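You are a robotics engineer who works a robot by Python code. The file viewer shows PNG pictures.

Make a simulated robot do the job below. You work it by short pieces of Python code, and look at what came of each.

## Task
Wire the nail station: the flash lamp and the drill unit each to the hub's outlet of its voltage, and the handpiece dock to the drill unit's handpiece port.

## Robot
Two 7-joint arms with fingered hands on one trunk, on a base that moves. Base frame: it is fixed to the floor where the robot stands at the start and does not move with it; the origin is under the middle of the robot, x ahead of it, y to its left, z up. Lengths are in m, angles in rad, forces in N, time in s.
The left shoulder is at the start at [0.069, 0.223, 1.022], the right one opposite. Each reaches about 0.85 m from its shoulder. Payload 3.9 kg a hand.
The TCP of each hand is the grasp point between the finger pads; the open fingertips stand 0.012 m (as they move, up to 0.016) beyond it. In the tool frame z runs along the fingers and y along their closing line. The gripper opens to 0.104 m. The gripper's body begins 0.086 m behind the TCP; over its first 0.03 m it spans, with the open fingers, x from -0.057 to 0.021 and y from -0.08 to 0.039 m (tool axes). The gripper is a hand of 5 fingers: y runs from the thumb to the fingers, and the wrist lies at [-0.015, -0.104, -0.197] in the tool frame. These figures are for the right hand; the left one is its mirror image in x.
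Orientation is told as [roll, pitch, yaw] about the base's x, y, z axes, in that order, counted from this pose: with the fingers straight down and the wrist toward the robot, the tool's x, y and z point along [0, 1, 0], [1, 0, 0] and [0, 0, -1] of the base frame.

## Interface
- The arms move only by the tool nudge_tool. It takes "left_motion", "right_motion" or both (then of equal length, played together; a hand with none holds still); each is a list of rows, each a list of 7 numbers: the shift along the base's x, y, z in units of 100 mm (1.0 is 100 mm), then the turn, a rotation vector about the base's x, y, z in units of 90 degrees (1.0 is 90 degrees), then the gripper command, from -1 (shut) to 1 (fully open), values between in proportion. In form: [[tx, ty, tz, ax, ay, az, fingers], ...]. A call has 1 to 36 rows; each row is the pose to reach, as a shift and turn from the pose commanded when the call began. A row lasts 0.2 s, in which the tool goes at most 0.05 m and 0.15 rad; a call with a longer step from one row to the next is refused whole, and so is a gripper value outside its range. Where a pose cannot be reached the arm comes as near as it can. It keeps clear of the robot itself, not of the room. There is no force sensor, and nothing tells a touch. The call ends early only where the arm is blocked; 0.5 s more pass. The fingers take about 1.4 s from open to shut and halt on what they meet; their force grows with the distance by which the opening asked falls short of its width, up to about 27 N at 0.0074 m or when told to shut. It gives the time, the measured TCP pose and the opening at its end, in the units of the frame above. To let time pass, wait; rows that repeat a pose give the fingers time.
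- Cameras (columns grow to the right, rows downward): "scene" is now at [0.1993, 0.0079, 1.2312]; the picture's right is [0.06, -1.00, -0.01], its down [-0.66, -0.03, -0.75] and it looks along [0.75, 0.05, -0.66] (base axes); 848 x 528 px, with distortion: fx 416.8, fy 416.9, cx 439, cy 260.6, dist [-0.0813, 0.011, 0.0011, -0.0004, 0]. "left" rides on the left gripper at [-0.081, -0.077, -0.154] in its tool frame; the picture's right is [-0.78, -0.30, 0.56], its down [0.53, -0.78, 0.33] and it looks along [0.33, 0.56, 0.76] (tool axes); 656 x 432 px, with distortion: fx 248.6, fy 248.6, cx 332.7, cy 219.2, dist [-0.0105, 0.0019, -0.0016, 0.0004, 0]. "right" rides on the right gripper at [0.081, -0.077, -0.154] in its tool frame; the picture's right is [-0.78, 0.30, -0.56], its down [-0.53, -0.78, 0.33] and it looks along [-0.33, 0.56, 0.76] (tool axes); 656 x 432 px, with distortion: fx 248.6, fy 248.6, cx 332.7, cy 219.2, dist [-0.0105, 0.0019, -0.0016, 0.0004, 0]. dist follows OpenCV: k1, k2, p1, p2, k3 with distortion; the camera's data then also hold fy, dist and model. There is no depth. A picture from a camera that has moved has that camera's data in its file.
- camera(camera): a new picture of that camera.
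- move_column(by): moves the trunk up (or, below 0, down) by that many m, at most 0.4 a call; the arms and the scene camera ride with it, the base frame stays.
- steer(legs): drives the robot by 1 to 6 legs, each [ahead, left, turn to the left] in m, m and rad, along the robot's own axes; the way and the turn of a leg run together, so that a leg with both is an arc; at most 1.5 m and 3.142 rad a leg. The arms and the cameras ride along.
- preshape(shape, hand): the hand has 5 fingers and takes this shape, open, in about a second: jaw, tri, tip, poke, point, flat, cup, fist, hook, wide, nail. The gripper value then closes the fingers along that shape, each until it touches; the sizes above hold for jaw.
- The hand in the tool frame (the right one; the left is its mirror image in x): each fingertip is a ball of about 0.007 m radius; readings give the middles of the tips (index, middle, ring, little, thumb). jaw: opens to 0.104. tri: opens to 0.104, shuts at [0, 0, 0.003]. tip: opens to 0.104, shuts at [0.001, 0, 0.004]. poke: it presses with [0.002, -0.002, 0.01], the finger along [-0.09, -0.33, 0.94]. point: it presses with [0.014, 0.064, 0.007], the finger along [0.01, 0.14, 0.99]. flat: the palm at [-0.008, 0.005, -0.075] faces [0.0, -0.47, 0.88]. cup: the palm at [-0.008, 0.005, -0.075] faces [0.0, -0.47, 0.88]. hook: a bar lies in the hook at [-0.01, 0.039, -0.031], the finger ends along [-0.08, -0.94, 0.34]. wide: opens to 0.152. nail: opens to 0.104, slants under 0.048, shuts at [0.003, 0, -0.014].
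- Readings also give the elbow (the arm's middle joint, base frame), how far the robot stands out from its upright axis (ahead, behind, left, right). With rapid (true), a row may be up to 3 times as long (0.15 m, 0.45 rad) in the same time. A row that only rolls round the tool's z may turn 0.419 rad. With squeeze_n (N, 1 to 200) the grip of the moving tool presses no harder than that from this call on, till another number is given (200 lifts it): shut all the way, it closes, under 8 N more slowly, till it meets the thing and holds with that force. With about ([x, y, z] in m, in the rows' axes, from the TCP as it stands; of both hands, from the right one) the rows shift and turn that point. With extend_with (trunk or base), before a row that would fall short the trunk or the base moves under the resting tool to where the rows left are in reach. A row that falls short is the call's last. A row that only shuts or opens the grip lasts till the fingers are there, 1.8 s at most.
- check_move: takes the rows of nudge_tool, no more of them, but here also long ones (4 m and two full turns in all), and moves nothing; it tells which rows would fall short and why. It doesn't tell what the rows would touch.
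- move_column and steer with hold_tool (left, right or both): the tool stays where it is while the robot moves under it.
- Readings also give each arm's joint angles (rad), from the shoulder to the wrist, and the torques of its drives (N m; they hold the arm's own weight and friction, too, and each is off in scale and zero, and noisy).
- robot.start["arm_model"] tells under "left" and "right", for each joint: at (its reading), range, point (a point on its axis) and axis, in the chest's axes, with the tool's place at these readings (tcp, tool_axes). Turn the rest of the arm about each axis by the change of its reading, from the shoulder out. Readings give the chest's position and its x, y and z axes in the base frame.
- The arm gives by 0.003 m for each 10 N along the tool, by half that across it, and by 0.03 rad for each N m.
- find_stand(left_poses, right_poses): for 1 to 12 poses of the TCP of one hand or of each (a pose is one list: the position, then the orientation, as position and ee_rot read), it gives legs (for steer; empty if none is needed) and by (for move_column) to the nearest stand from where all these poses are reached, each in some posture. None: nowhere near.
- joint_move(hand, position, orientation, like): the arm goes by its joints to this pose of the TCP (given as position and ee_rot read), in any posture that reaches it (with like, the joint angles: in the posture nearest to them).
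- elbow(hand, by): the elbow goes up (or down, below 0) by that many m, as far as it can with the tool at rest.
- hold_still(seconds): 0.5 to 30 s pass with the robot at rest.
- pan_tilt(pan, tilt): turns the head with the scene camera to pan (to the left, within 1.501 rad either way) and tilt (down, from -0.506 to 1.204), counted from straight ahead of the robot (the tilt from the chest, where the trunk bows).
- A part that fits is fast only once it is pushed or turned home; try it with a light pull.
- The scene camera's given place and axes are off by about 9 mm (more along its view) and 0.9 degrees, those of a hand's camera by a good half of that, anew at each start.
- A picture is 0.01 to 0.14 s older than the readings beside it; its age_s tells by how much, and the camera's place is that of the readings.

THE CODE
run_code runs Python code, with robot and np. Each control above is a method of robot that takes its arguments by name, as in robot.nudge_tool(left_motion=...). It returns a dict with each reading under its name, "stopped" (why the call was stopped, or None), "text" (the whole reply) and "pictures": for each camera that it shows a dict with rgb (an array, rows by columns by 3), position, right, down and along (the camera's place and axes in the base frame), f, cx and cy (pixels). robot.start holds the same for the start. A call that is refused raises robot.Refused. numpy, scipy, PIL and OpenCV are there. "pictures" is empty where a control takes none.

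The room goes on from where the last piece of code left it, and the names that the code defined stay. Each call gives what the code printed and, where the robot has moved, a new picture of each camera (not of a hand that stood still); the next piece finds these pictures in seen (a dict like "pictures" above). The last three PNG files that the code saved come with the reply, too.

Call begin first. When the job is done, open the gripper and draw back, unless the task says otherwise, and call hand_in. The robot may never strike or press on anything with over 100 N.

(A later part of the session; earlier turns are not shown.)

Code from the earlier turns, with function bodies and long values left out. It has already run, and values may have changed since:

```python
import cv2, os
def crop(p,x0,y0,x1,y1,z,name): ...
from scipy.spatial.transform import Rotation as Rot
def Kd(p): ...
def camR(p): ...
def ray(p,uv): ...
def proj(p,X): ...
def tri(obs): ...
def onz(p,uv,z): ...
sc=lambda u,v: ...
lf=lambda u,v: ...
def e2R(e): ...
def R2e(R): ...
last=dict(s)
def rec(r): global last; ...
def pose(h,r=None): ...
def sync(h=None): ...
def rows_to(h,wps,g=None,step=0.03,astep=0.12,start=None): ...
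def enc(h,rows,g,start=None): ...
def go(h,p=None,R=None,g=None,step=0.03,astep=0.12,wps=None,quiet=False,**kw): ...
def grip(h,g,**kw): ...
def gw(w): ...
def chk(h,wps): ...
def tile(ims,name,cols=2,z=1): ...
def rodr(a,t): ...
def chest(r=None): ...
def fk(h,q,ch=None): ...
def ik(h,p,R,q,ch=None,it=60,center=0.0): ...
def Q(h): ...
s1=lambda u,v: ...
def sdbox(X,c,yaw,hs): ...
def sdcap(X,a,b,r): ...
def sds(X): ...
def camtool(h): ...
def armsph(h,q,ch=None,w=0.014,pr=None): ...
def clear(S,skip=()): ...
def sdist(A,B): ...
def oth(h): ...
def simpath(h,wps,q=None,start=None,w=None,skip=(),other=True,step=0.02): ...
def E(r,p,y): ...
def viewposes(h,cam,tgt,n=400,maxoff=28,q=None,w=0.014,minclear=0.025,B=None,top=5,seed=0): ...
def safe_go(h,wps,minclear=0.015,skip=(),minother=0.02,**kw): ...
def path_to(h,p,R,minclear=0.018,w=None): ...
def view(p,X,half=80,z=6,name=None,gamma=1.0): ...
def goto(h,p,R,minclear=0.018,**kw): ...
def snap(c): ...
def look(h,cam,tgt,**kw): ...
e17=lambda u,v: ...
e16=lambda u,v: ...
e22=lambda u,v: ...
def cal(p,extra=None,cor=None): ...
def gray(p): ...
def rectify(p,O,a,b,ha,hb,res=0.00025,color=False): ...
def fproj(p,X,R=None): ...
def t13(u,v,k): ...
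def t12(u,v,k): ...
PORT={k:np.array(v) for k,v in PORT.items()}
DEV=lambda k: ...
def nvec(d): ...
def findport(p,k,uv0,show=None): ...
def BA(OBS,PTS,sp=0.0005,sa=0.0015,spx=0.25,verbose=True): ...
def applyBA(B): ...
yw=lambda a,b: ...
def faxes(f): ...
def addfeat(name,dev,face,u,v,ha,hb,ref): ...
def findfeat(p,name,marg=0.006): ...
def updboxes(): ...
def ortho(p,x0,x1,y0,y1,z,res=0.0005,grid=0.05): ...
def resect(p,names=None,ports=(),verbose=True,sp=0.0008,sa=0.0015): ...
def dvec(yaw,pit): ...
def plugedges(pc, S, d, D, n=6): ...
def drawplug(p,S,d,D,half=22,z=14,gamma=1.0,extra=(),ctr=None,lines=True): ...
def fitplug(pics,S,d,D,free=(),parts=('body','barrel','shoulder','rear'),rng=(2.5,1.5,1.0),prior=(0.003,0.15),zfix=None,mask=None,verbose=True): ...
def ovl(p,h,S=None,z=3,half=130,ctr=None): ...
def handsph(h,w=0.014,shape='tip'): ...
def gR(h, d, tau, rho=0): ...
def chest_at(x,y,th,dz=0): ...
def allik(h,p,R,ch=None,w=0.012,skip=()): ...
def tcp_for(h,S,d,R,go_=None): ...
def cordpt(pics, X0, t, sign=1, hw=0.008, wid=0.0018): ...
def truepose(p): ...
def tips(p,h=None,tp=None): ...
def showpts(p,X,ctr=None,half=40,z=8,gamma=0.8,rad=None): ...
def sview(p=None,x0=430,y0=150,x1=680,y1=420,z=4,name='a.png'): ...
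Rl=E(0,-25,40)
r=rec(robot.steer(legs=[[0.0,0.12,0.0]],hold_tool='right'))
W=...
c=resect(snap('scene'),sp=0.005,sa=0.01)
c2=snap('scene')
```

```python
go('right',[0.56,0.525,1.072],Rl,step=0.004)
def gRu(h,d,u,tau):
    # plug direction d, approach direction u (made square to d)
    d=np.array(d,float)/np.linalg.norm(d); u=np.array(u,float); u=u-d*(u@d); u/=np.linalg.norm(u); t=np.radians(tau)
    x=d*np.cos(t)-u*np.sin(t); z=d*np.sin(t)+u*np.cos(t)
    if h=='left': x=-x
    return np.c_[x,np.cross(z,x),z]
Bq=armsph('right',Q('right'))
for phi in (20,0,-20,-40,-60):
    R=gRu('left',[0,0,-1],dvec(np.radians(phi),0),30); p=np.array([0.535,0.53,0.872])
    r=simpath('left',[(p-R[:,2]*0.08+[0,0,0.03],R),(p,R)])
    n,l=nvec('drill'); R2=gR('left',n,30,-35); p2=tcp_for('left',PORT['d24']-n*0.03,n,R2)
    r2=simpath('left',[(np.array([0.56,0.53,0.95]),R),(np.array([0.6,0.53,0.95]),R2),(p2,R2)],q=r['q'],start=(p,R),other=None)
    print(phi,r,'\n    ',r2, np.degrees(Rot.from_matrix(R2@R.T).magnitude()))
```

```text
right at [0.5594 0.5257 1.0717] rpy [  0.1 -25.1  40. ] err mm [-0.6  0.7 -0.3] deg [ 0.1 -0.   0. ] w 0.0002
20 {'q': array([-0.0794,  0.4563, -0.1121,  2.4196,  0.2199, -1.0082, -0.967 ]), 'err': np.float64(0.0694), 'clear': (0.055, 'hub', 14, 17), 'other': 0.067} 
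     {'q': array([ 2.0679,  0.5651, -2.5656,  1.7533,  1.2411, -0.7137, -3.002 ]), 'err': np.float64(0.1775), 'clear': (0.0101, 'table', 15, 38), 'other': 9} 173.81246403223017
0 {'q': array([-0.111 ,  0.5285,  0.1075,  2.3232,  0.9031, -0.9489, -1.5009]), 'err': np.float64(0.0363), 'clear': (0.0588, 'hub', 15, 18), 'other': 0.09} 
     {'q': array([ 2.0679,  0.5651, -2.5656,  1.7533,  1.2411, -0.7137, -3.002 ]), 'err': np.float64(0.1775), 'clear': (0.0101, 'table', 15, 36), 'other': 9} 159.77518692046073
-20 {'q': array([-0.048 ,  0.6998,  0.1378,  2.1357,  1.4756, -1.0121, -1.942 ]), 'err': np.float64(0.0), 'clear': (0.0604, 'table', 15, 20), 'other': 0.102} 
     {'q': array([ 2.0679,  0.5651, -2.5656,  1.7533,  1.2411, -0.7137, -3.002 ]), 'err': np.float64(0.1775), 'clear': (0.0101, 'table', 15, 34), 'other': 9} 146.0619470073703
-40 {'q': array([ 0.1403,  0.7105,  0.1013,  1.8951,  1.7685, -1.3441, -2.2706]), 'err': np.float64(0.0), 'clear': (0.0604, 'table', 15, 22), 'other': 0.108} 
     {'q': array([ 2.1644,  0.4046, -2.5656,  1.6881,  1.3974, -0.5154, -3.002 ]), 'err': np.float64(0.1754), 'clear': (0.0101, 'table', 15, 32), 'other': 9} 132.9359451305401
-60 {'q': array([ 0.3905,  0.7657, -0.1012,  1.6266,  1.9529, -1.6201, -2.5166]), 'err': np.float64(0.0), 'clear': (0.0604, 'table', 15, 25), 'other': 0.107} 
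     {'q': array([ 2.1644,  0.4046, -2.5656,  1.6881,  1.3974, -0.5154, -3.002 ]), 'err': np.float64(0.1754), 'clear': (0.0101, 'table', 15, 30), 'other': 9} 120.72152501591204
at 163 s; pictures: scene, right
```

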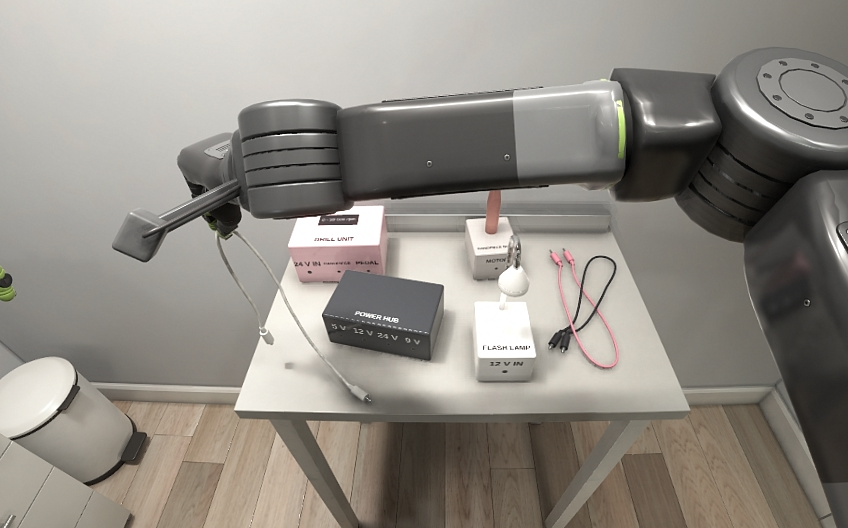

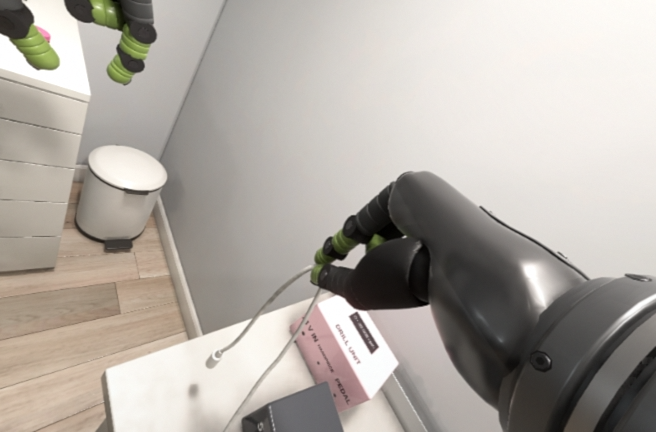

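```python
W=[([0.60,0.52,1.055],Rl),([0.66,0.50,1.035],Rl)]
print(simpath('right',W),chk('right',W)[:60])
go('right',wps=W,step=0.006)
rec(robot.hold_still(seconds=1))
c=sview(x0=200,x1=520,y0=200,y1=440,z=4); a=snap('right')
```

```text
{'q': array([ 1.8752, -0.011 , -1.7719,  1.2961, -2.0719,  0.5351, -2.2289]), 'err': np.float64(0.0), 'clear': (0.1146, 'arc', 31, 6), 'other': 0.149} every row is in reach
right fingertips at the last pose, as 
right at [0.6613 0.5019 1.0355] rpy [  0.1 -25.   40. ] err mm [1.3 1.9 0.5] deg [0.1 0.1 0. ] w 0.0002
at 171 s; pictures: scene, right, a.png
```

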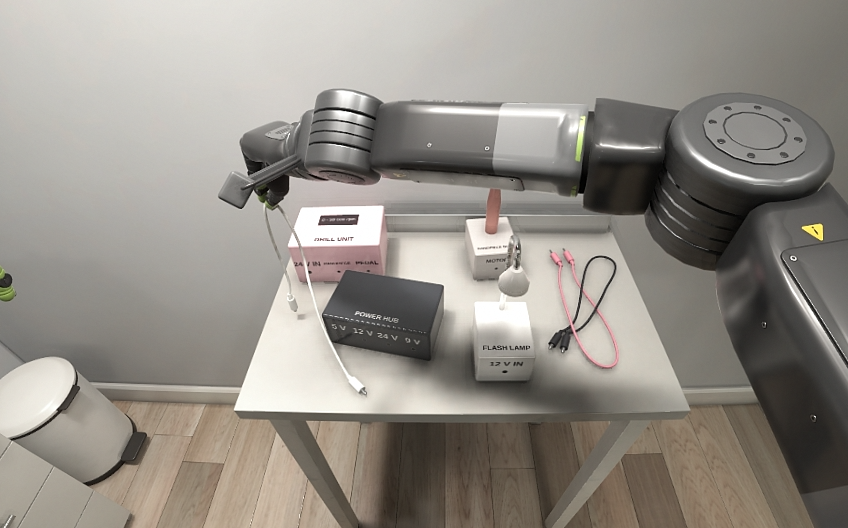

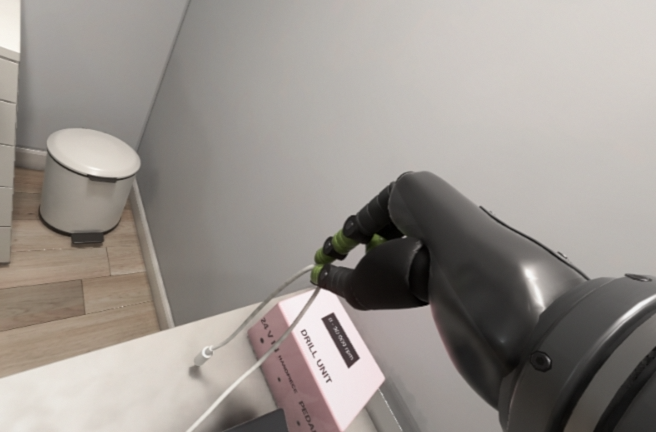

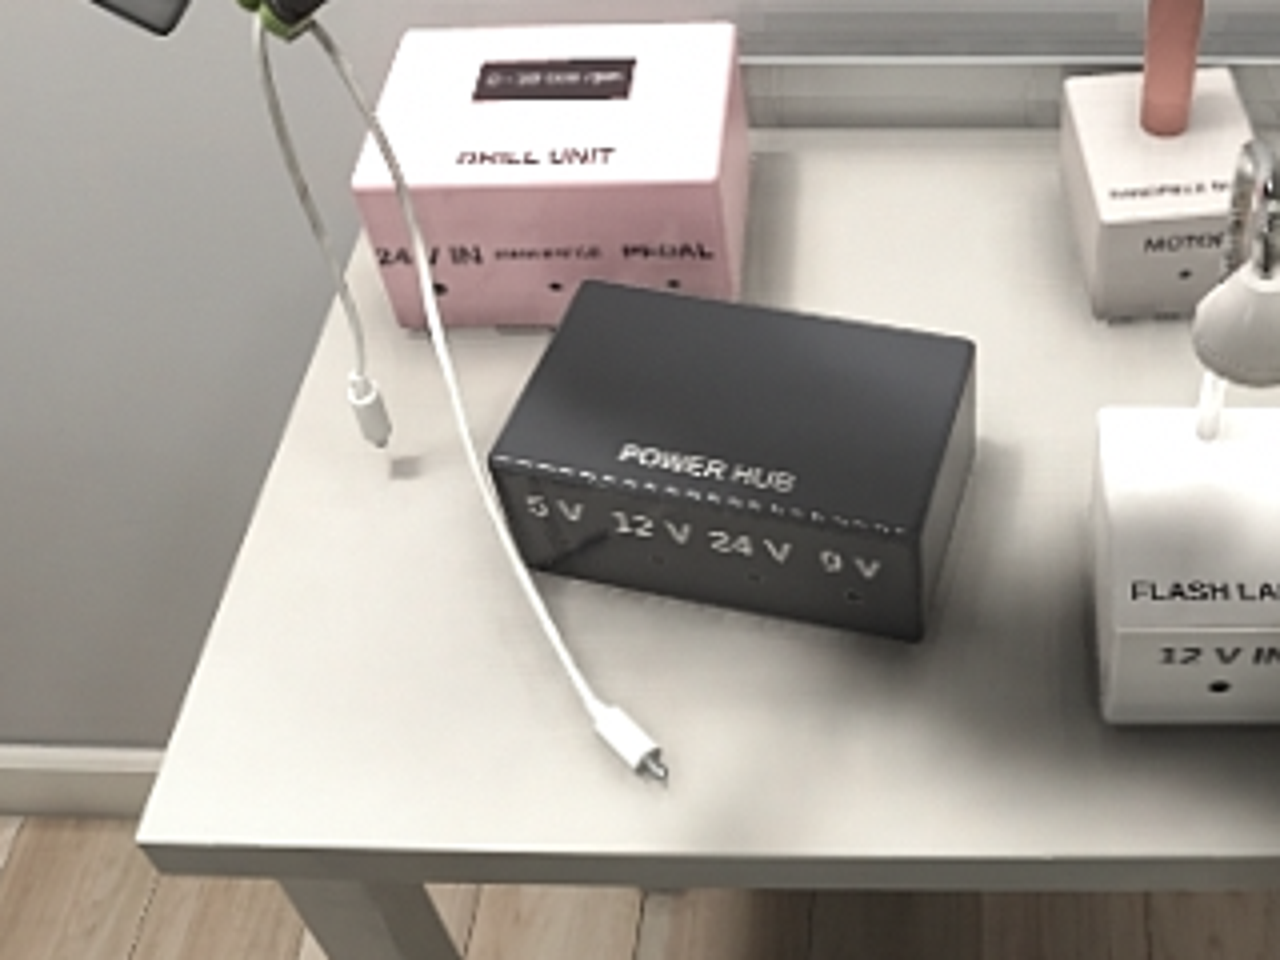

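```python
W=[([0.675,0.492,1.03],Rl),([0.672,0.492,1.019],Rl),([0.63,0.503,1.014],Rl),([0.59,0.513,0.995],Rl),([0.56,0.52,0.96],Rl)]
print(simpath('right',W),chk('right',W)[:60])
go('right',wps=W,step=0.005)
c=sview(x0=200,x1=520,y0=200,y1=440,z=4); a=snap('right')
```

```text
{'q': array([ 1.6796,  0.0308, -1.7212,  1.6791, -2.5929,  0.8213, -1.832 ]), 'err': np.float64(0.0), 'clear': (0.0877, 'arc', 30, 10), 'other': 0.182} every row is in reach
right fingertips at the last pose, as 
right at [0.5605 0.5224 0.959 ] rpy [ -0.  -25.2  39.9] err mm [ 0.5  2.4 -1. ] deg [ 0.1 -0.1 -0.1] w 0.0002
at 179 s; pictures: scene, right, a.png
```

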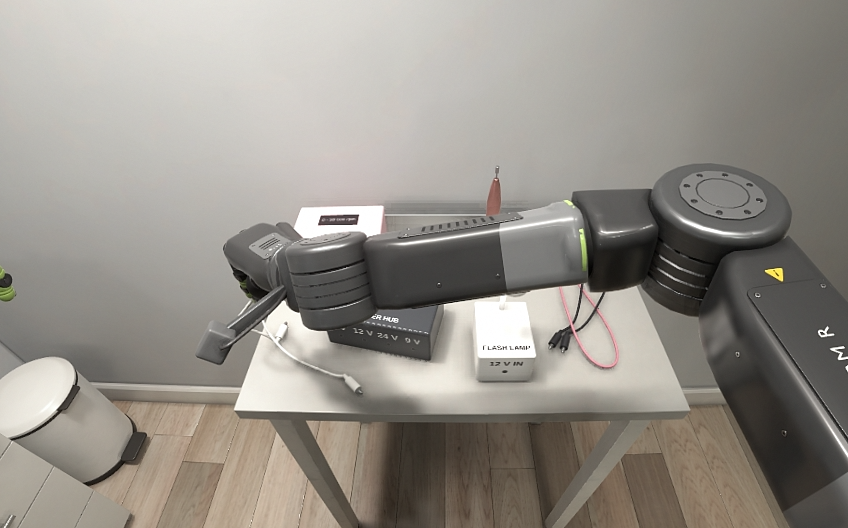

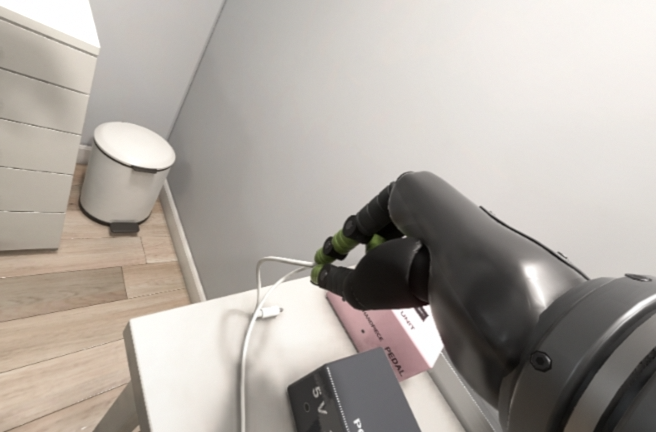

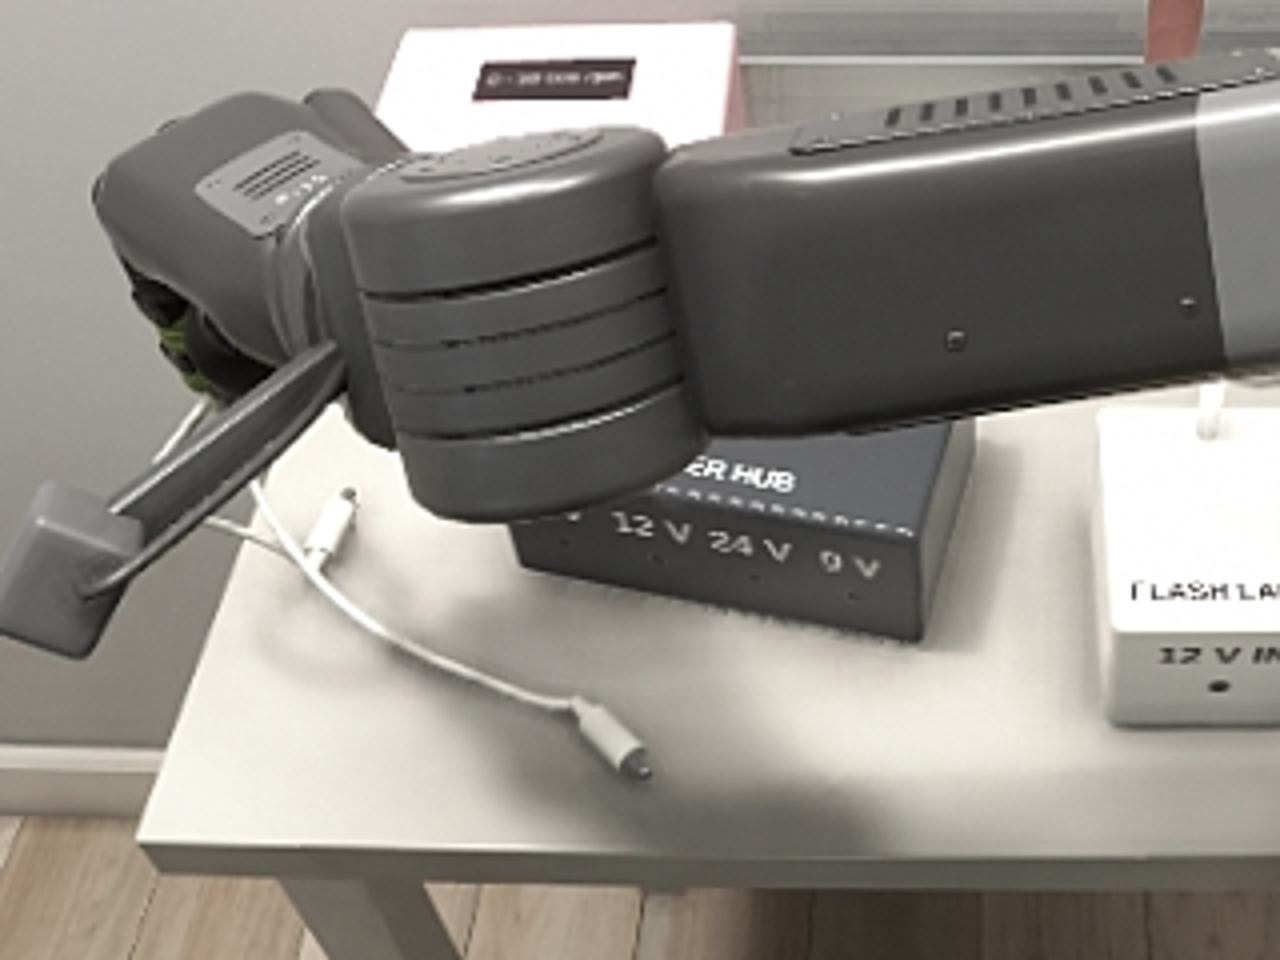

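```python
Rl2=E(0,-12,30)
W=[([0.52,0.52,0.90],Rl),([0.51,0.52,0.86],Rl2)]
print(simpath('right',W),chk('right',W)[:60])
go('right',wps=W,step=0.006,astep=0.04)
b=snap('left'); crop(b,400,40,656,300,4,'b.png')
c=sview(x0=180,x1=500,y0=220,y1=460,z=4); a=snap('right')
```

```text
{'q': array([ 1.5435, -0.0964, -1.7941,  1.6577, -2.5573,  1.0876, -1.7242]), 'err': np.float64(0.0), 'clear': (0.0468, 'table', 12, 6), 'other': 0.166} every row is in reach
right fingertips at the last pose, as 
right at [0.51   0.522  0.8584] rpy [ -0.2 -11.6  30.2] err mm [ 0.   2.  -1.6] deg [-0.3  0.2  0.2] w 0.0002
at 187 s; pictures: scene, right, b.png, a.png
```

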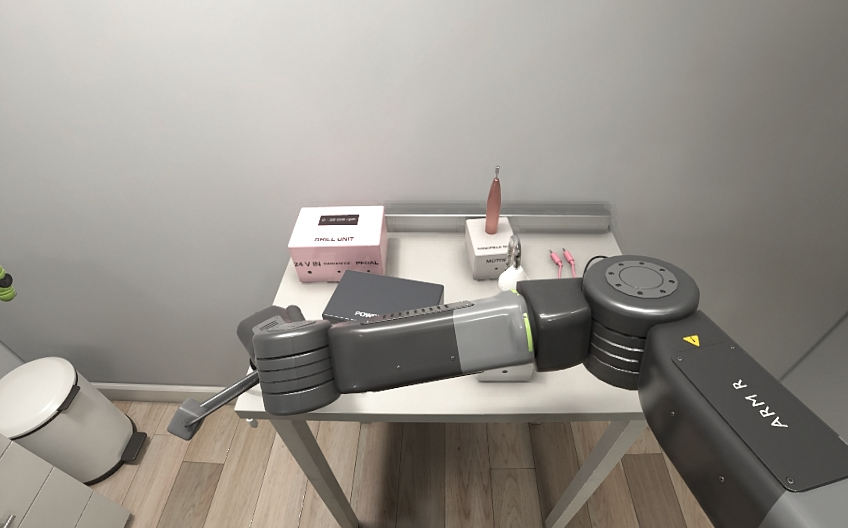

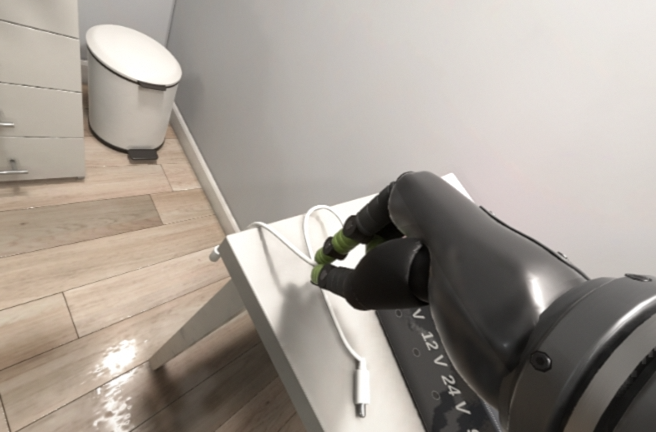

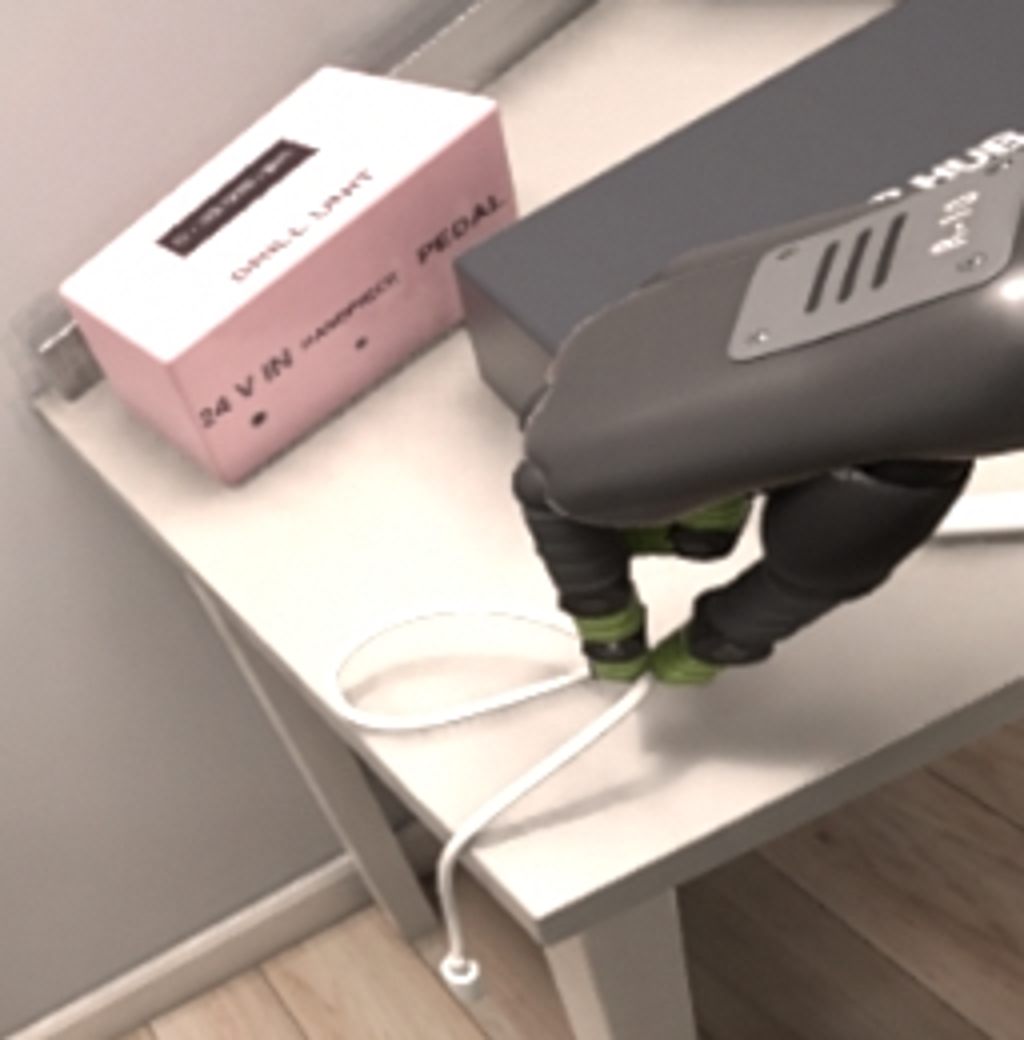

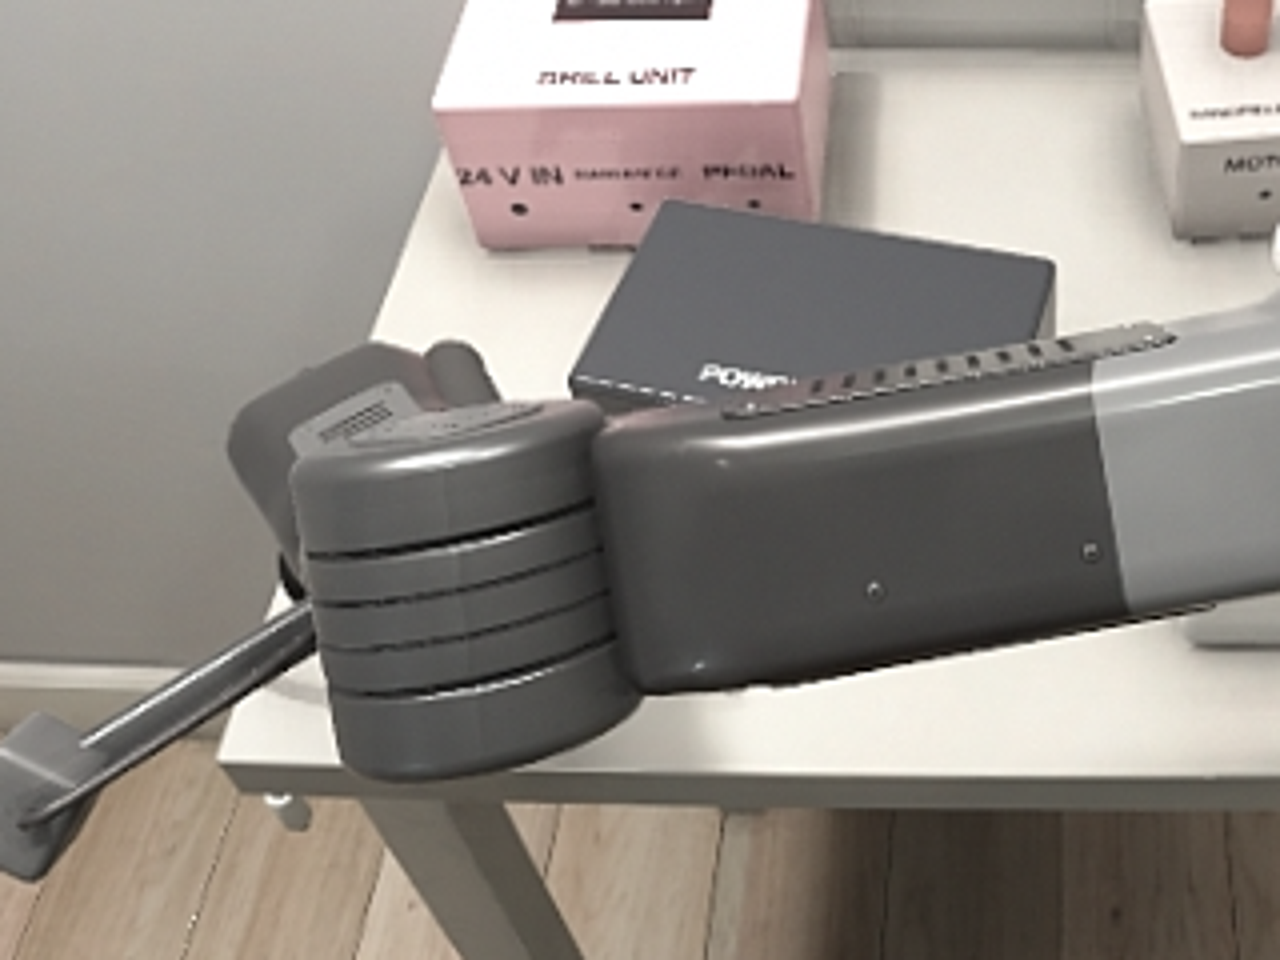

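```python
W=[([0.53,0.575,0.89],Rl),([0.545,0.59,0.98],Rl),([0.555,0.575,1.05],Rl)]
print(simpath('right',W),chk('right',W)[:60])
go('right',wps=W,step=0.007,astep=0.04)
rec(robot.hold_still(seconds=1))
c=sview(x0=160,x1=480,y0=220,y1=460,z=4)
for phi in (40,60,80,100):
    R=gRu('left',[0,0,-1],dvec(np.radians(phi),0),32); p=np.array([0.535,0.585,0.85])
    o=allik('left',p,R); 
    for m,cl,q in o[:1]+o[-1:]:
        n,l=nvec('drill'); R2=gR('left',n,32,-35); p2=tcp_for('left',PORT['d24']-n*0.03,n,R2)
        r2=simpath('left',[(np.array([0.58,0.56,0.9]),R),(np.array([0.62,0.53,0.9]),R2),(p2,R2)],q=q,start=(p,R),other=None)
        print(phi,m,cl,q,round(sdist(armsph('left',q),armsph('right',Q('right'))),3),'\n    ',r2, np.degrees(Rot.from_matrix(R2@R.T).magnitude()))
print(Q('left'))
```

```text
{'q': array([ 1.8955, -0.1251, -1.654 ,  1.5311, -2.3133,  0.838 , -1.8983]), 'err': np.float64(0.0), 'clear': (0.054, 'table', 12, 0), 'other': 0.098} every row is in reach
right fingertips at the last pose, as 
right at [0.555  0.5765 1.0499] rpy [ -0.1 -25.1  39.9] err mm [ 0.   1.5 -0.1] deg [ 0.  -0.1 -0.1] w 0.0002
40 0.12 (0.0383, 'table', 15) [ 0.43  1.09 -0.93  2.39 -0.22 -1.28  0.21] 0.097 
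     {'q': array([ 0.6128, -0.1662,  0.196 ,  1.71  , -0.3082, -1.7478,  1.674 ]), 'err': np.float64(0.0), 'clear': (0.0101, 'table', 15, 34), 'other': 9} 172.0548065602253
40 0.12 (0.0383, 'table', 15) [ 0.9   1.17 -1.46  2.39 -0.21 -1.33  0.44] 0.096 
     {'q': array([ 0.7759,  0.585 , -0.6253,  1.7102,  0.5237, -1.653 ,  2.5064]), 'err': np.float64(0.0), 'clear': (0.0101, 'table', 15, 34), 'other': 9} 172.0548065602253
60 0.21 (0.0383, 'table', 15) [ 0.55  0.83 -0.99  2.3  -0.3  -1.73  0.23] 0.092 
     {'q': array([ 0.6188, -0.1935,  0.2235,  1.71  , -0.3372, -1.7383,  1.6451]), 'err': np.float64(0.0), 'clear': (0.0101, 'table', 15, 31), 'other': 9} 158.04495392601618
60 0.0 (0.0383, 'table', 15) [ 1.84  0.64 -2.49  2.3  -2.86  1.74 -1.88] 0.033 
     {'q': array([ 1.4928,  0.8342, -1.6916,  1.7101, -2.1542,  1.2081, -0.1708]), 'err': np.float64(0.0), 'clear': (0.0101, 'table', 15, 31), 'other': 9} 158.04495392601618
80 0.39 (0.0383, 'table', 15) [ 0.17  0.03 -0.33  2.12 -0.93 -1.55 -0.37] 0.09 
     {'q': array([ 0.6205, -0.2008,  0.2309,  1.71  , -0.3448, -1.7356,  1.6374]), 'err': np.float64(0.0), 'clear': (0.0101, 'table', 15, 30), 'other': 9} 144.3895061936046
80 0.0 (0.0383, 'table', 15) [ 1.59  0.64 -2.1   2.12  0.47 -2.    1.19] 0.042 
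     {'q': array([ 1.1346,  0.8025, -1.1935,  1.7103,  0.818 , -1.4171,  2.801 ]), 'err': np.float64(0.0), 'clear': (0.0101, 'table', 15, 30), 'other': 9} 144.3895061936046
100 0.25 (0.0383, 'table', 15) [ 0.3  -0.15 -0.26  1.89 -1.22 -1.67 -0.24] 0.089 
     {'q': array([ 0.6218, -0.2062,  0.2365,  1.71  , -0.3506, -1.7335,  1.6317]), 'err': np.float64(0.0), 'clear': (0.0101, 'table', 15, 28), 'other': 9} 131.35778925673964
100 0.09 (0.0383, 'table', 15) [ 1.8   0.39 -2.32  1.89  1.01 -1.92  1.53] -0.026 
     {'q': array([ 1.19  ,  0.8159, -1.272 ,  1.7103,  0.8478, -1.3848,  2.8308]), 'err': np.float64(0.0), 'clear': (0.0101, 'table', 15, 28), 'other': 9} 131.35778925673964
[ 0.091  0.993  0.915  2.313  1.286 -1.752  0.236]
at 196 s; pictures: scene, right, a.png
```

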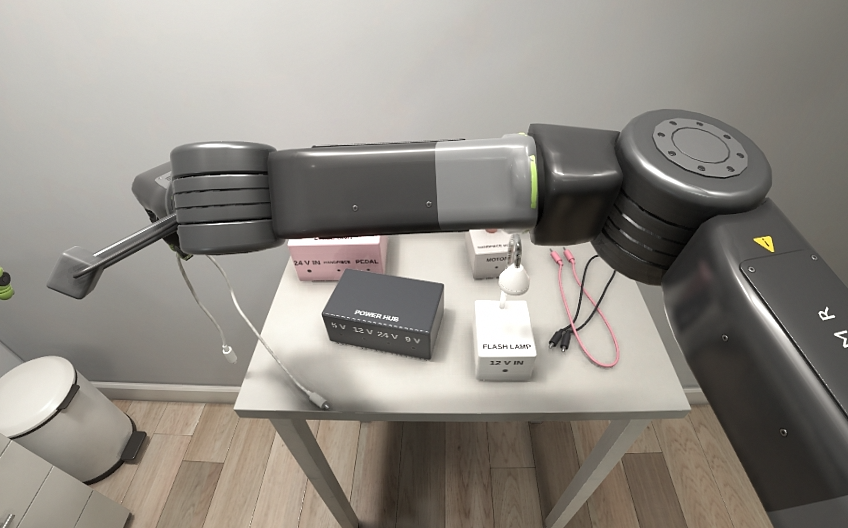

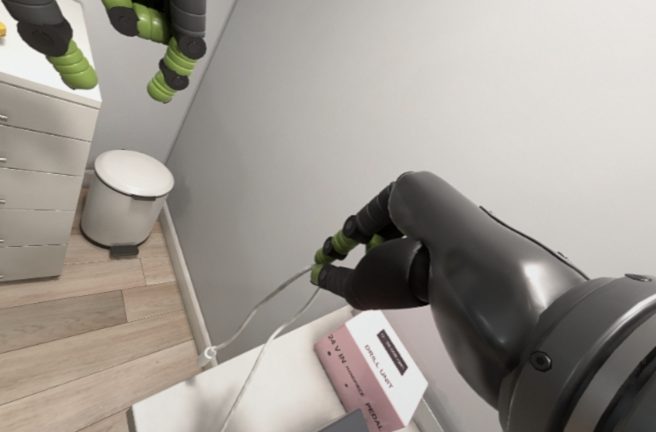

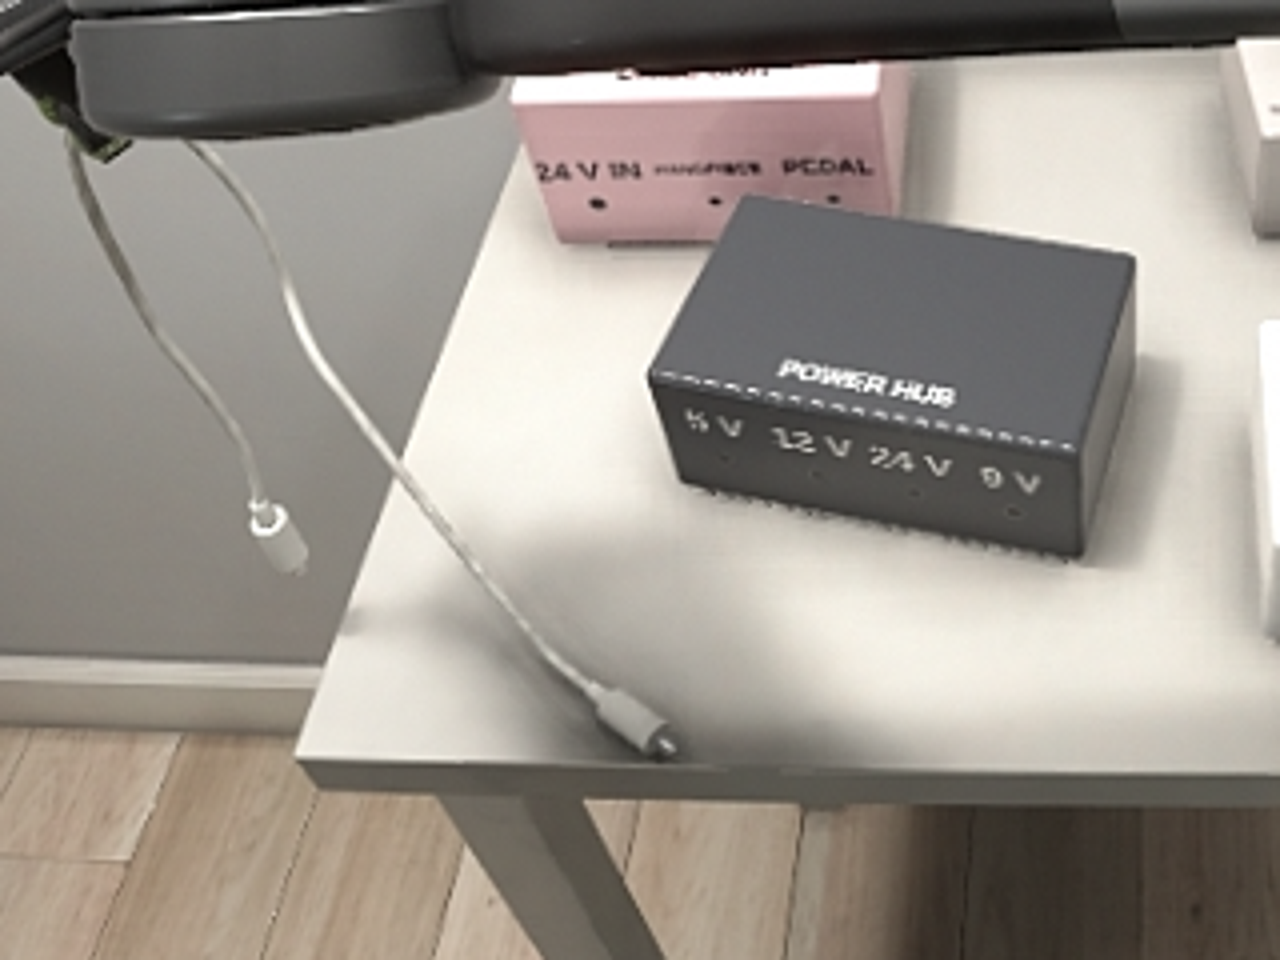

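```python
W=[([0.60,0.55,1.08],Rl),([0.585,0.56,1.14],Rl),([0.575,0.565,1.205],Rl)]
print(simpath('right',W),chk('right',W)[:60])
go('right',wps=W,step=0.006)
rec(robot.hold_still(seconds=3))
c=sview(x0=160,x1=480,y0=180,y1=420,z=4)
for phi in (60,70,80,90):
    R=gRu('left',[0,0,-1],dvec(np.radians(phi),0),32); p=np.array([0.57,0.56,0.89])
    pre=p-dvec(np.radians(phi),0)*0.05
    for W in ([(np.array([0.46,0.60,0.93]),None),(pre,R),(p,R)],[(np.array([0.48,0.66,0.92]),R),(pre,R),(p,R)]):
        print(phi,simpath('left',W),chk('left',rows_to('left',W,step=0.1,astep=0.4))[:150])
```

```text
{'q': array([ 2.1751, -0.1288, -1.525 ,  1.2673, -1.7855,  0.8401, -2.2988]), 'err': np.float64(0.0), 'clear': (0.145, 'arc', 29, 0), 'other': 0.109} every row is in reach
right fingertips at the last pose, as 
right at [0.5754 0.5679 1.205 ] rpy [ -0.2 -25.   39.9] err mm [0.4 2.9 0. ] deg [-0.1 -0.1 -0.1] w 0.0002
60 {'q': array([ 0.6493,  0.6957, -0.9016,  2.2342, -0.2374, -1.7709,  0.077 ]), 'err': np.float64(0.0336), 'clear': (0.0303, 'hub', 13, 18), 'other': 0.15} left hand would fall short: row 1, 2, 3, 4, 5, 6 (row 1: joint 4 at its end (1 is at the shoulder); short by 0.008 m and 0.0 rad; another posture of t
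60 {'q': array([-1.1519,  2.5656,  0.6861,  2.2422,  0.4466, -1.621 ,  1.2096]), 'err': np.float64(0.041), 'clear': (0.0303, 'hub', 13, 17), 'other': 0.094} left hand would fall short: row 2, 3, 4, 5, 6 (row 2: joint 4 at its end (1 is at the shoulder); short by 0.054 m and 0.349 rad; another posture of th
70 {'q': array([ 0.4892,  0.4088, -0.6552,  2.1412, -0.52  , -1.8159, -0.1578]), 'err': np.float64(0.0336), 'clear': (0.0228, 'hub', 13, 18), 'other': 0.15} left hand would fall short: row 1, 2, 3, 4, 5, 6 (row 1: joint 4 at its end (1 is at the shoulder); short by 0.008 m and 0.0 rad; another posture of t
70 {'q': array([-1.1519,  2.5656,  0.7553,  2.1893,  0.5997, -1.6743,  1.2265]), 'err': np.float64(0.0517), 'clear': (0.0228, 'hub', 13, 17), 'other': 0.089} left hand would fall short: row 2, 3, 4, 5, 6 (row 2: joint 4 at its end (1 is at the shoulder); short by 0.055 m and 0.349 rad; another posture of th
80 {'q': array([ 1.7808,  0.5274, -2.1628,  2.0313,  0.6613, -1.9043,  1.1936]), 'err': np.float64(0.0336), 'clear': (0.0224, 'hub', 13, 18), 'other': 0.073} left hand would fall short: row 1, 2, 3, 4, 5, 6 (row 1: joint 4 at its end (1 is at the shoulder); short by 0.008 m and 0.0 rad; another posture of t
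80 {'q': array([-1.1519,  2.5656,  0.8097,  2.129 ,  0.7389, -1.7257,  1.2541]), 'err': np.float64(0.0695), 'clear': (0.0224, 'hub', 13, 17), 'other': 0.08} left hand would fall short: row 2, 3, 4, 5 (row 2: joint 4 at its end (1 is at the shoulder); short by 0.055 m and 0.349 rad; another posture of the a
90 {'q': array([ 1.8326,  0.4243, -2.2193,  1.9081,  0.8702, -1.9087,  1.3141]), 'err': np.float64(0.0336), 'clear': (0.0266, 'hub', 13, 18), 'other': 0.05} left hand would fall short: row 1, 2, 3, 4, 5 (row 1: joint 4 at its end (1 is at the shoulder); short by 0.008 m and 0.0 rad; another posture of the 
90 {'q': array([-1.1519,  2.5656,  0.8514,  2.0631,  0.8682, -1.7751,  1.2916]), 'err': np.float64(0.0862), 'clear': (0.0266, 'hub', 13, 17), 'other': 0.07} left hand would fall short: row 2, 3, 4 (row 2: joint 4 at its end (1 is at the shoulder); short by 0.054 m and 0.367 rad; another posture of the arm
at 208 s; pictures: scene, right, a.png
```

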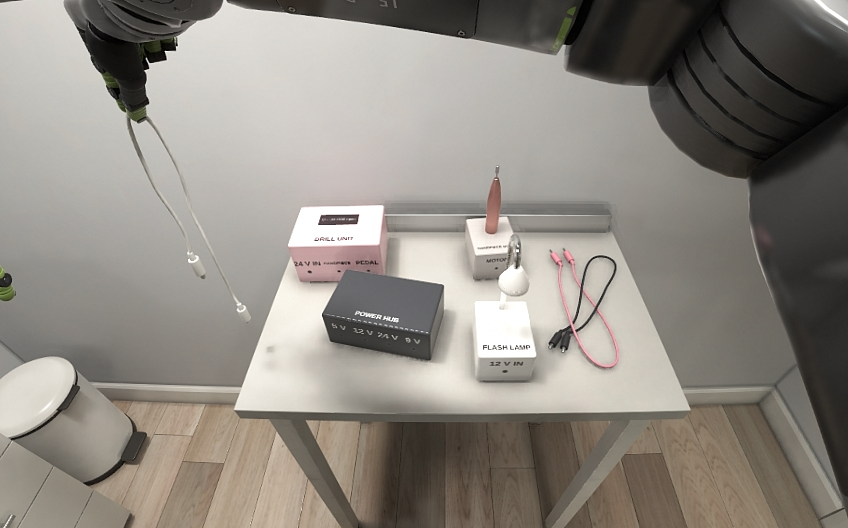

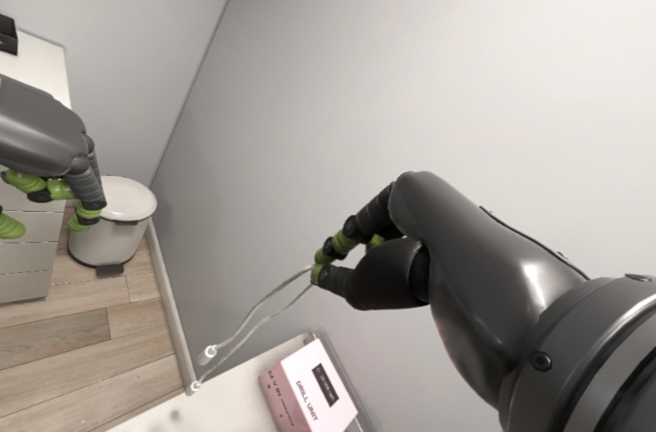

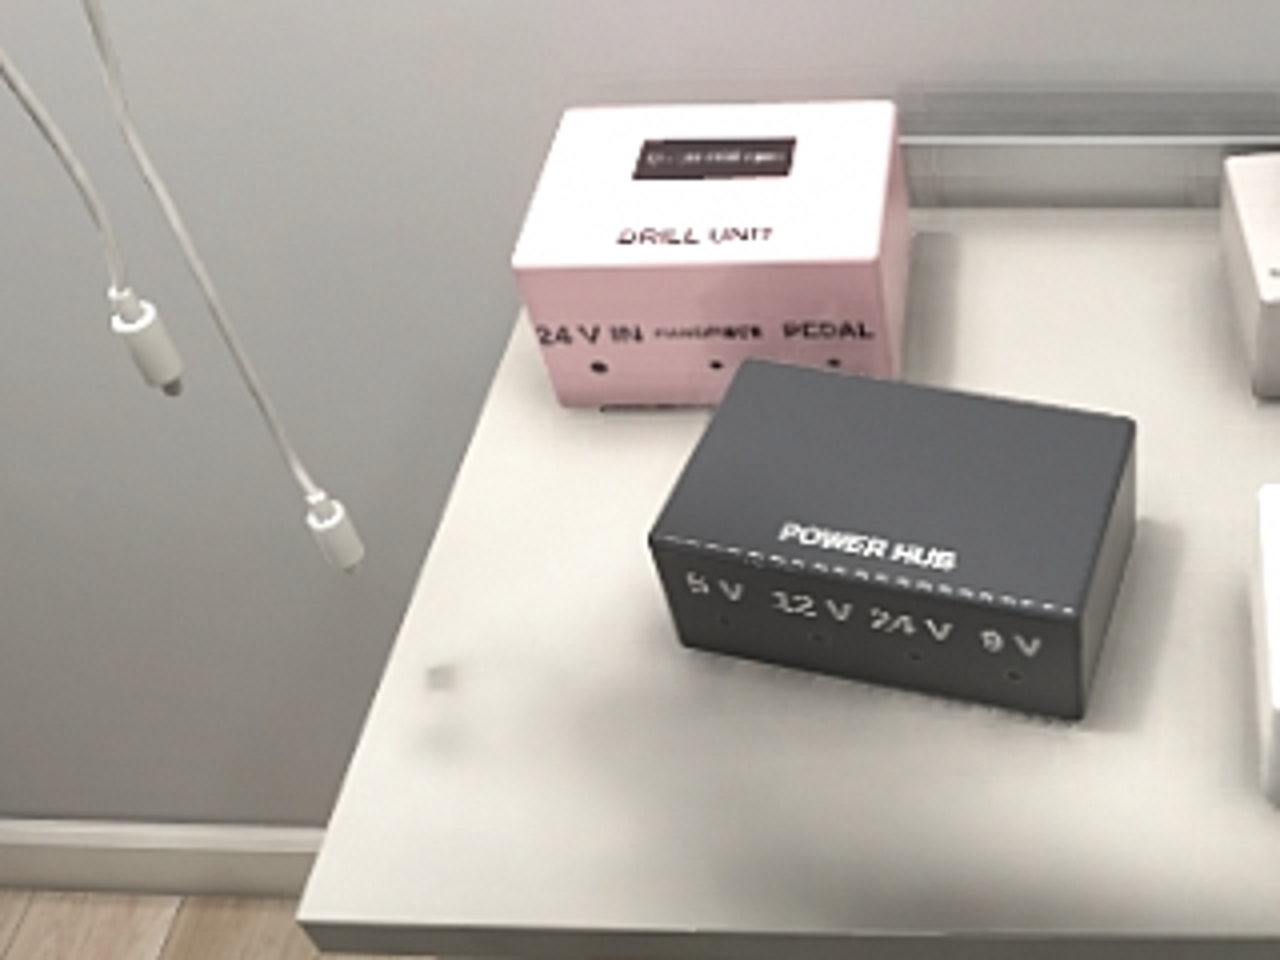

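```python
r=rec(robot.steer(legs=[[-0.12,0.0,0.0]])); sync(); print(r['robot x, y, heading'],r['right_position'],r['left_position'])
go('right',[0.545,0.575,1.205],Rl,step=0.006); print(Q('right'))
def jpath(h,q1,n=12,q0=None):
    q0=Q(h) if q0 is None else q0; W=[]
    for t in np.linspace(0,1,n+1)[1:]:
        x,R,_,_=fk(h,q0+(np.array(q1)-q0)*t); W.append((x,R))
    return W
def cabledist(h,W,a,b,w=0.024):
    S=handsph(h,w); d=9
    for p,R in rows_to(h,W,step=0.02): d=min(d,(sdcap(S[:,:3]@R.T+p,a,b,0.02)-S[:,3]).min())
    return round(d,3)
for phi in (60,75):
    u=dvec(np.radians(phi),0); R=gRu('left',[0,0,-1],u,32); p=np.array([0.54,0.57,0.89]); pre=p-u*0.06+[-0.03,0,0]
    for sd in ([0.45,0.3,-0.6,2.05,-0.65,-1.75,-0.2],[0.9,0.8,-1.3,2.05,-0.1,-1.75,0.5]):
        q,e=ik('left',pre,R,sd); W=jpath('left',q); W[-1]=(pre,R)
        print(phi,q,simpath('left',W),cabledist('left',W,[0.54,0.57,0.87],[0.545,0.575,1.2]),chk('left',W)[:150]); print(np.array([w[0] for w in W[::2]]).round(2).tolist())
```

```text
[-0.0518, 0.3748, -0.148] [0.4527, 0.5865, 1.2059] [0.3462, 0.7565, 1.0611]
right at [0.5448 0.574  1.2033] rpy [ -0.1 -25.1  39.8] err mm [-0.2 -1.  -1.7] deg [ 0.  -0.1 -0.2] w 0.0002
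[ 2.059 -0.251 -1.477  0.834 -1.632  0.792 -2.728]
60 [ 0.5066  0.2668 -0.6408  2.047  -0.5223 -1.6528 -0.2806] {'q': array([ 0.8816,  0.5575, -1.1118,  2.0471, -0.1824, -1.8225,  0.1783]), 'err': np.float64(0.0), 'clear': (0.0506, 'table', 15, 18), 'other': 0.188} 0.013 every row is in reach
left fingertips at the last pose, as now bent (base frame): [[0.499, 0.512, 0.888], [0.46, 0.49, 0.923], [0.458, 0.493, 0.941], 
[[0.37, 0.76, 1.03], [0.4, 0.76, 0.97], [0.43, 0.73, 0.91], [0.45, 0.69, 0.88], [0.47, 0.63, 0.86], [0.48, 0.56, 0.87]]
60 [ 1.0394  0.6082 -1.2968  2.0471 -0.0615 -1.841   0.3341] {'q': array([-1.1519,  2.5656,  0.8166,  2.1482,  0.5136, -1.515 ,  1.0848]), 'err': np.float64(0.041), 'clear': (0.0753, 'table', 15, 21), 'other': 0.103} 0.02 every row is in reach
left fingertips at the last pose, as now bent (base frame): [[0.499, 0.512, 0.888], [0.46, 0.49, 0.923], [0.458, 0.493, 0.941], 
[[0.37, 0.74, 1.04], [0.4, 0.71, 0.98], [0.43, 0.67, 0.94], [0.45, 0.62, 0.91], [0.47, 0.57, 0.89], [0.48, 0.54, 0.89]]
75 [ 0.6129  0.1231 -0.6503  1.8147 -0.6979 -1.7826 -0.1764] {'q': array([-1.1519,  2.5656,  0.8954,  2.0479,  0.6975, -1.5842,  1.1072]), 'err': np.float64(0.0749), 'clear': (0.0313, 'table', 15, 21), 'other': 0.11} -0.008 every row is in reach
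left fingertips at the last pose, as now bent (base frame): [[0.514, 0.511, 0.888], [0.482, 0.48, 0.923], [0.48, 0.482, 0.941], 
[[0.37, 0.77, 1.03], [0.41, 0.77, 0.96], [0.44, 0.74, 0.89], [0.46, 0.69, 0.85], [0.48, 0.63, 0.84], [0.49, 0.55, 0.86]]
75 [ 1.0369  0.4298 -1.2202  1.8148 -0.1232 -2.0071  0.3537] {'q': array([-1.1519,  2.5656,  0.8954,  2.0478,  0.6975, -1.5842,  1.1072]), 'err': np.float64(0.0749), 'clear': (0.0536, 'table', 15, 17), 'other': 0.099} 0.005 every row is in reach
left fingertips at the last pose, as now bent (base frame): [[0.514, 0.511, 0.888], [0.482, 0.48, 0.923], [0.48, 0.482, 0.941], 
[[0.37, 0.75, 1.03], [0.4, 0.72, 0.97], [0.43, 0.68, 0.92], [0.45, 0.62, 0.88], [0.47, 0.58, 0.87], [0.49, 0.53, 0.88]]
at 214 s; pictures: scene, right, left
```

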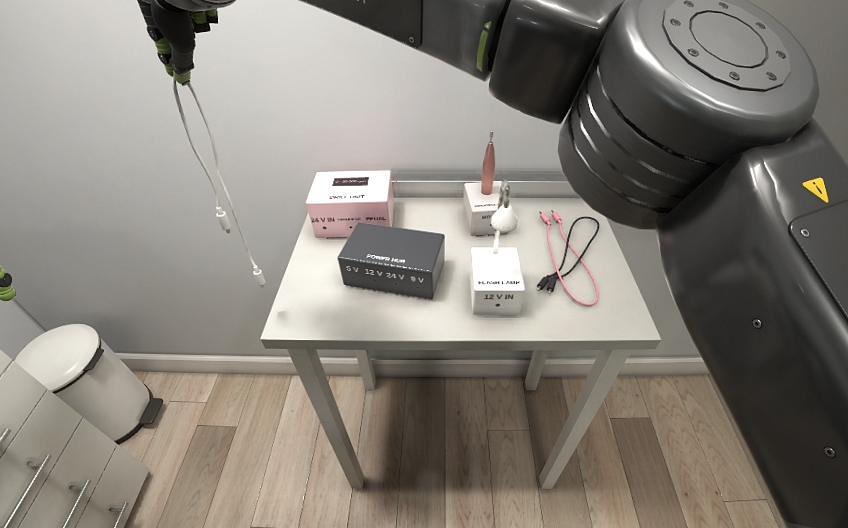

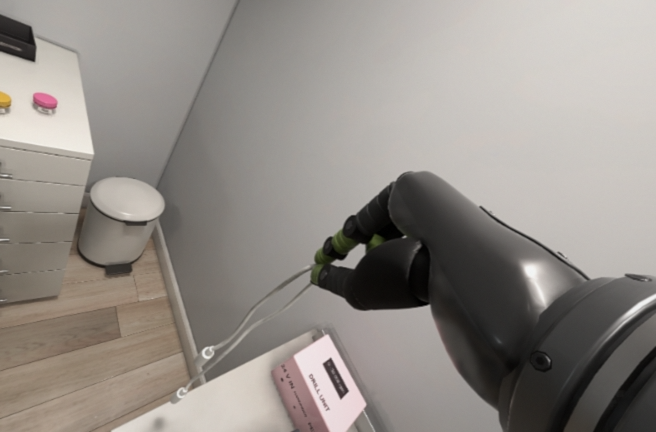

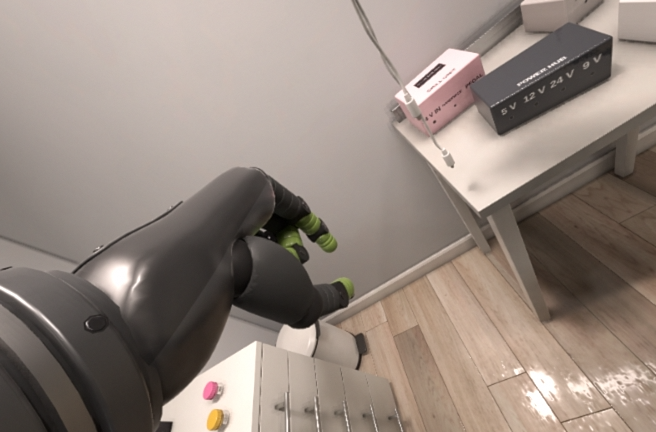

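```python
r=rec(robot.elbow(hand='left',by=0.06)); print(Q('left'),r['left_elbow'])
phi=60;u=dvec(np.radians(phi),0); Rg=gRu('left',[0,0,-1],u,32); p=np.array([0.54,0.57,0.89]); pre=p-u*0.06+[-0.04,0,0]
q,e=ik('left',pre,Rg,[0.7,0.45,-0.9,2.05,-0.35,-1.75,0.0]); W=jpath('left',q); W[-1]=(pre,Rg)
sp_=simpath('left',W); t=chk('left',W); print(q,sp_,cabledist('left',W,[0.54,0.57,0.87],[0.545,0.575,1.2]),t[:100])
if t.startswith('every') and sp_['clear'][0]>0.03:
    go('left',wps=W,step=0.02,astep=0.08); print(Q('left'))
    a=resect(snap('left')); c=resect(snap('scene')); b=resect(snap('right'))
```

```text
[-0.422  1.131  1.206  2.314  1.391 -1.454  0.304] [0.0038, 0.9023, 1.0191]
[ 0.6902  0.461  -0.9012  2.0719 -0.3432 -1.7887 -0.0184] {'q': array([-1.1519,  2.5656,  0.8144,  2.1713,  0.514 , -1.5336,  1.0973]), 'err': np.float64(0.041), 'clear': (0.0404, 'table', 15, 19), 'other': 0.12} 0.027 every row is in reach
left fingertips at the last pose, as now bent (base frame): [[0.489, 0.512, 0.
left at [0.4701 0.5185 0.8895] rpy [ 57.6   0.  -29.8] err mm [ 0.1  0.5 -0.5] deg [-0.3  0.2  0.2] w 0.0222
[ 0.724  0.485 -0.937  2.091 -0.311 -1.82   0.019]
resect 65 left 3 max px 0.05 Th5 [-0.2  0.2 -0.6] [-0.    0.01 -0.03]
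resect 66 scene 15 max px 0.36 Tdhp [ 0.7 -0.4 -0. ] [ 0.01 -0.05  0.02]
resect 67 right 6 max px 0.25 Tdhp [0.9 0.8 0.4] [-0.04  0.08 -0.06]
at 224 s; pictures: scene, left
```

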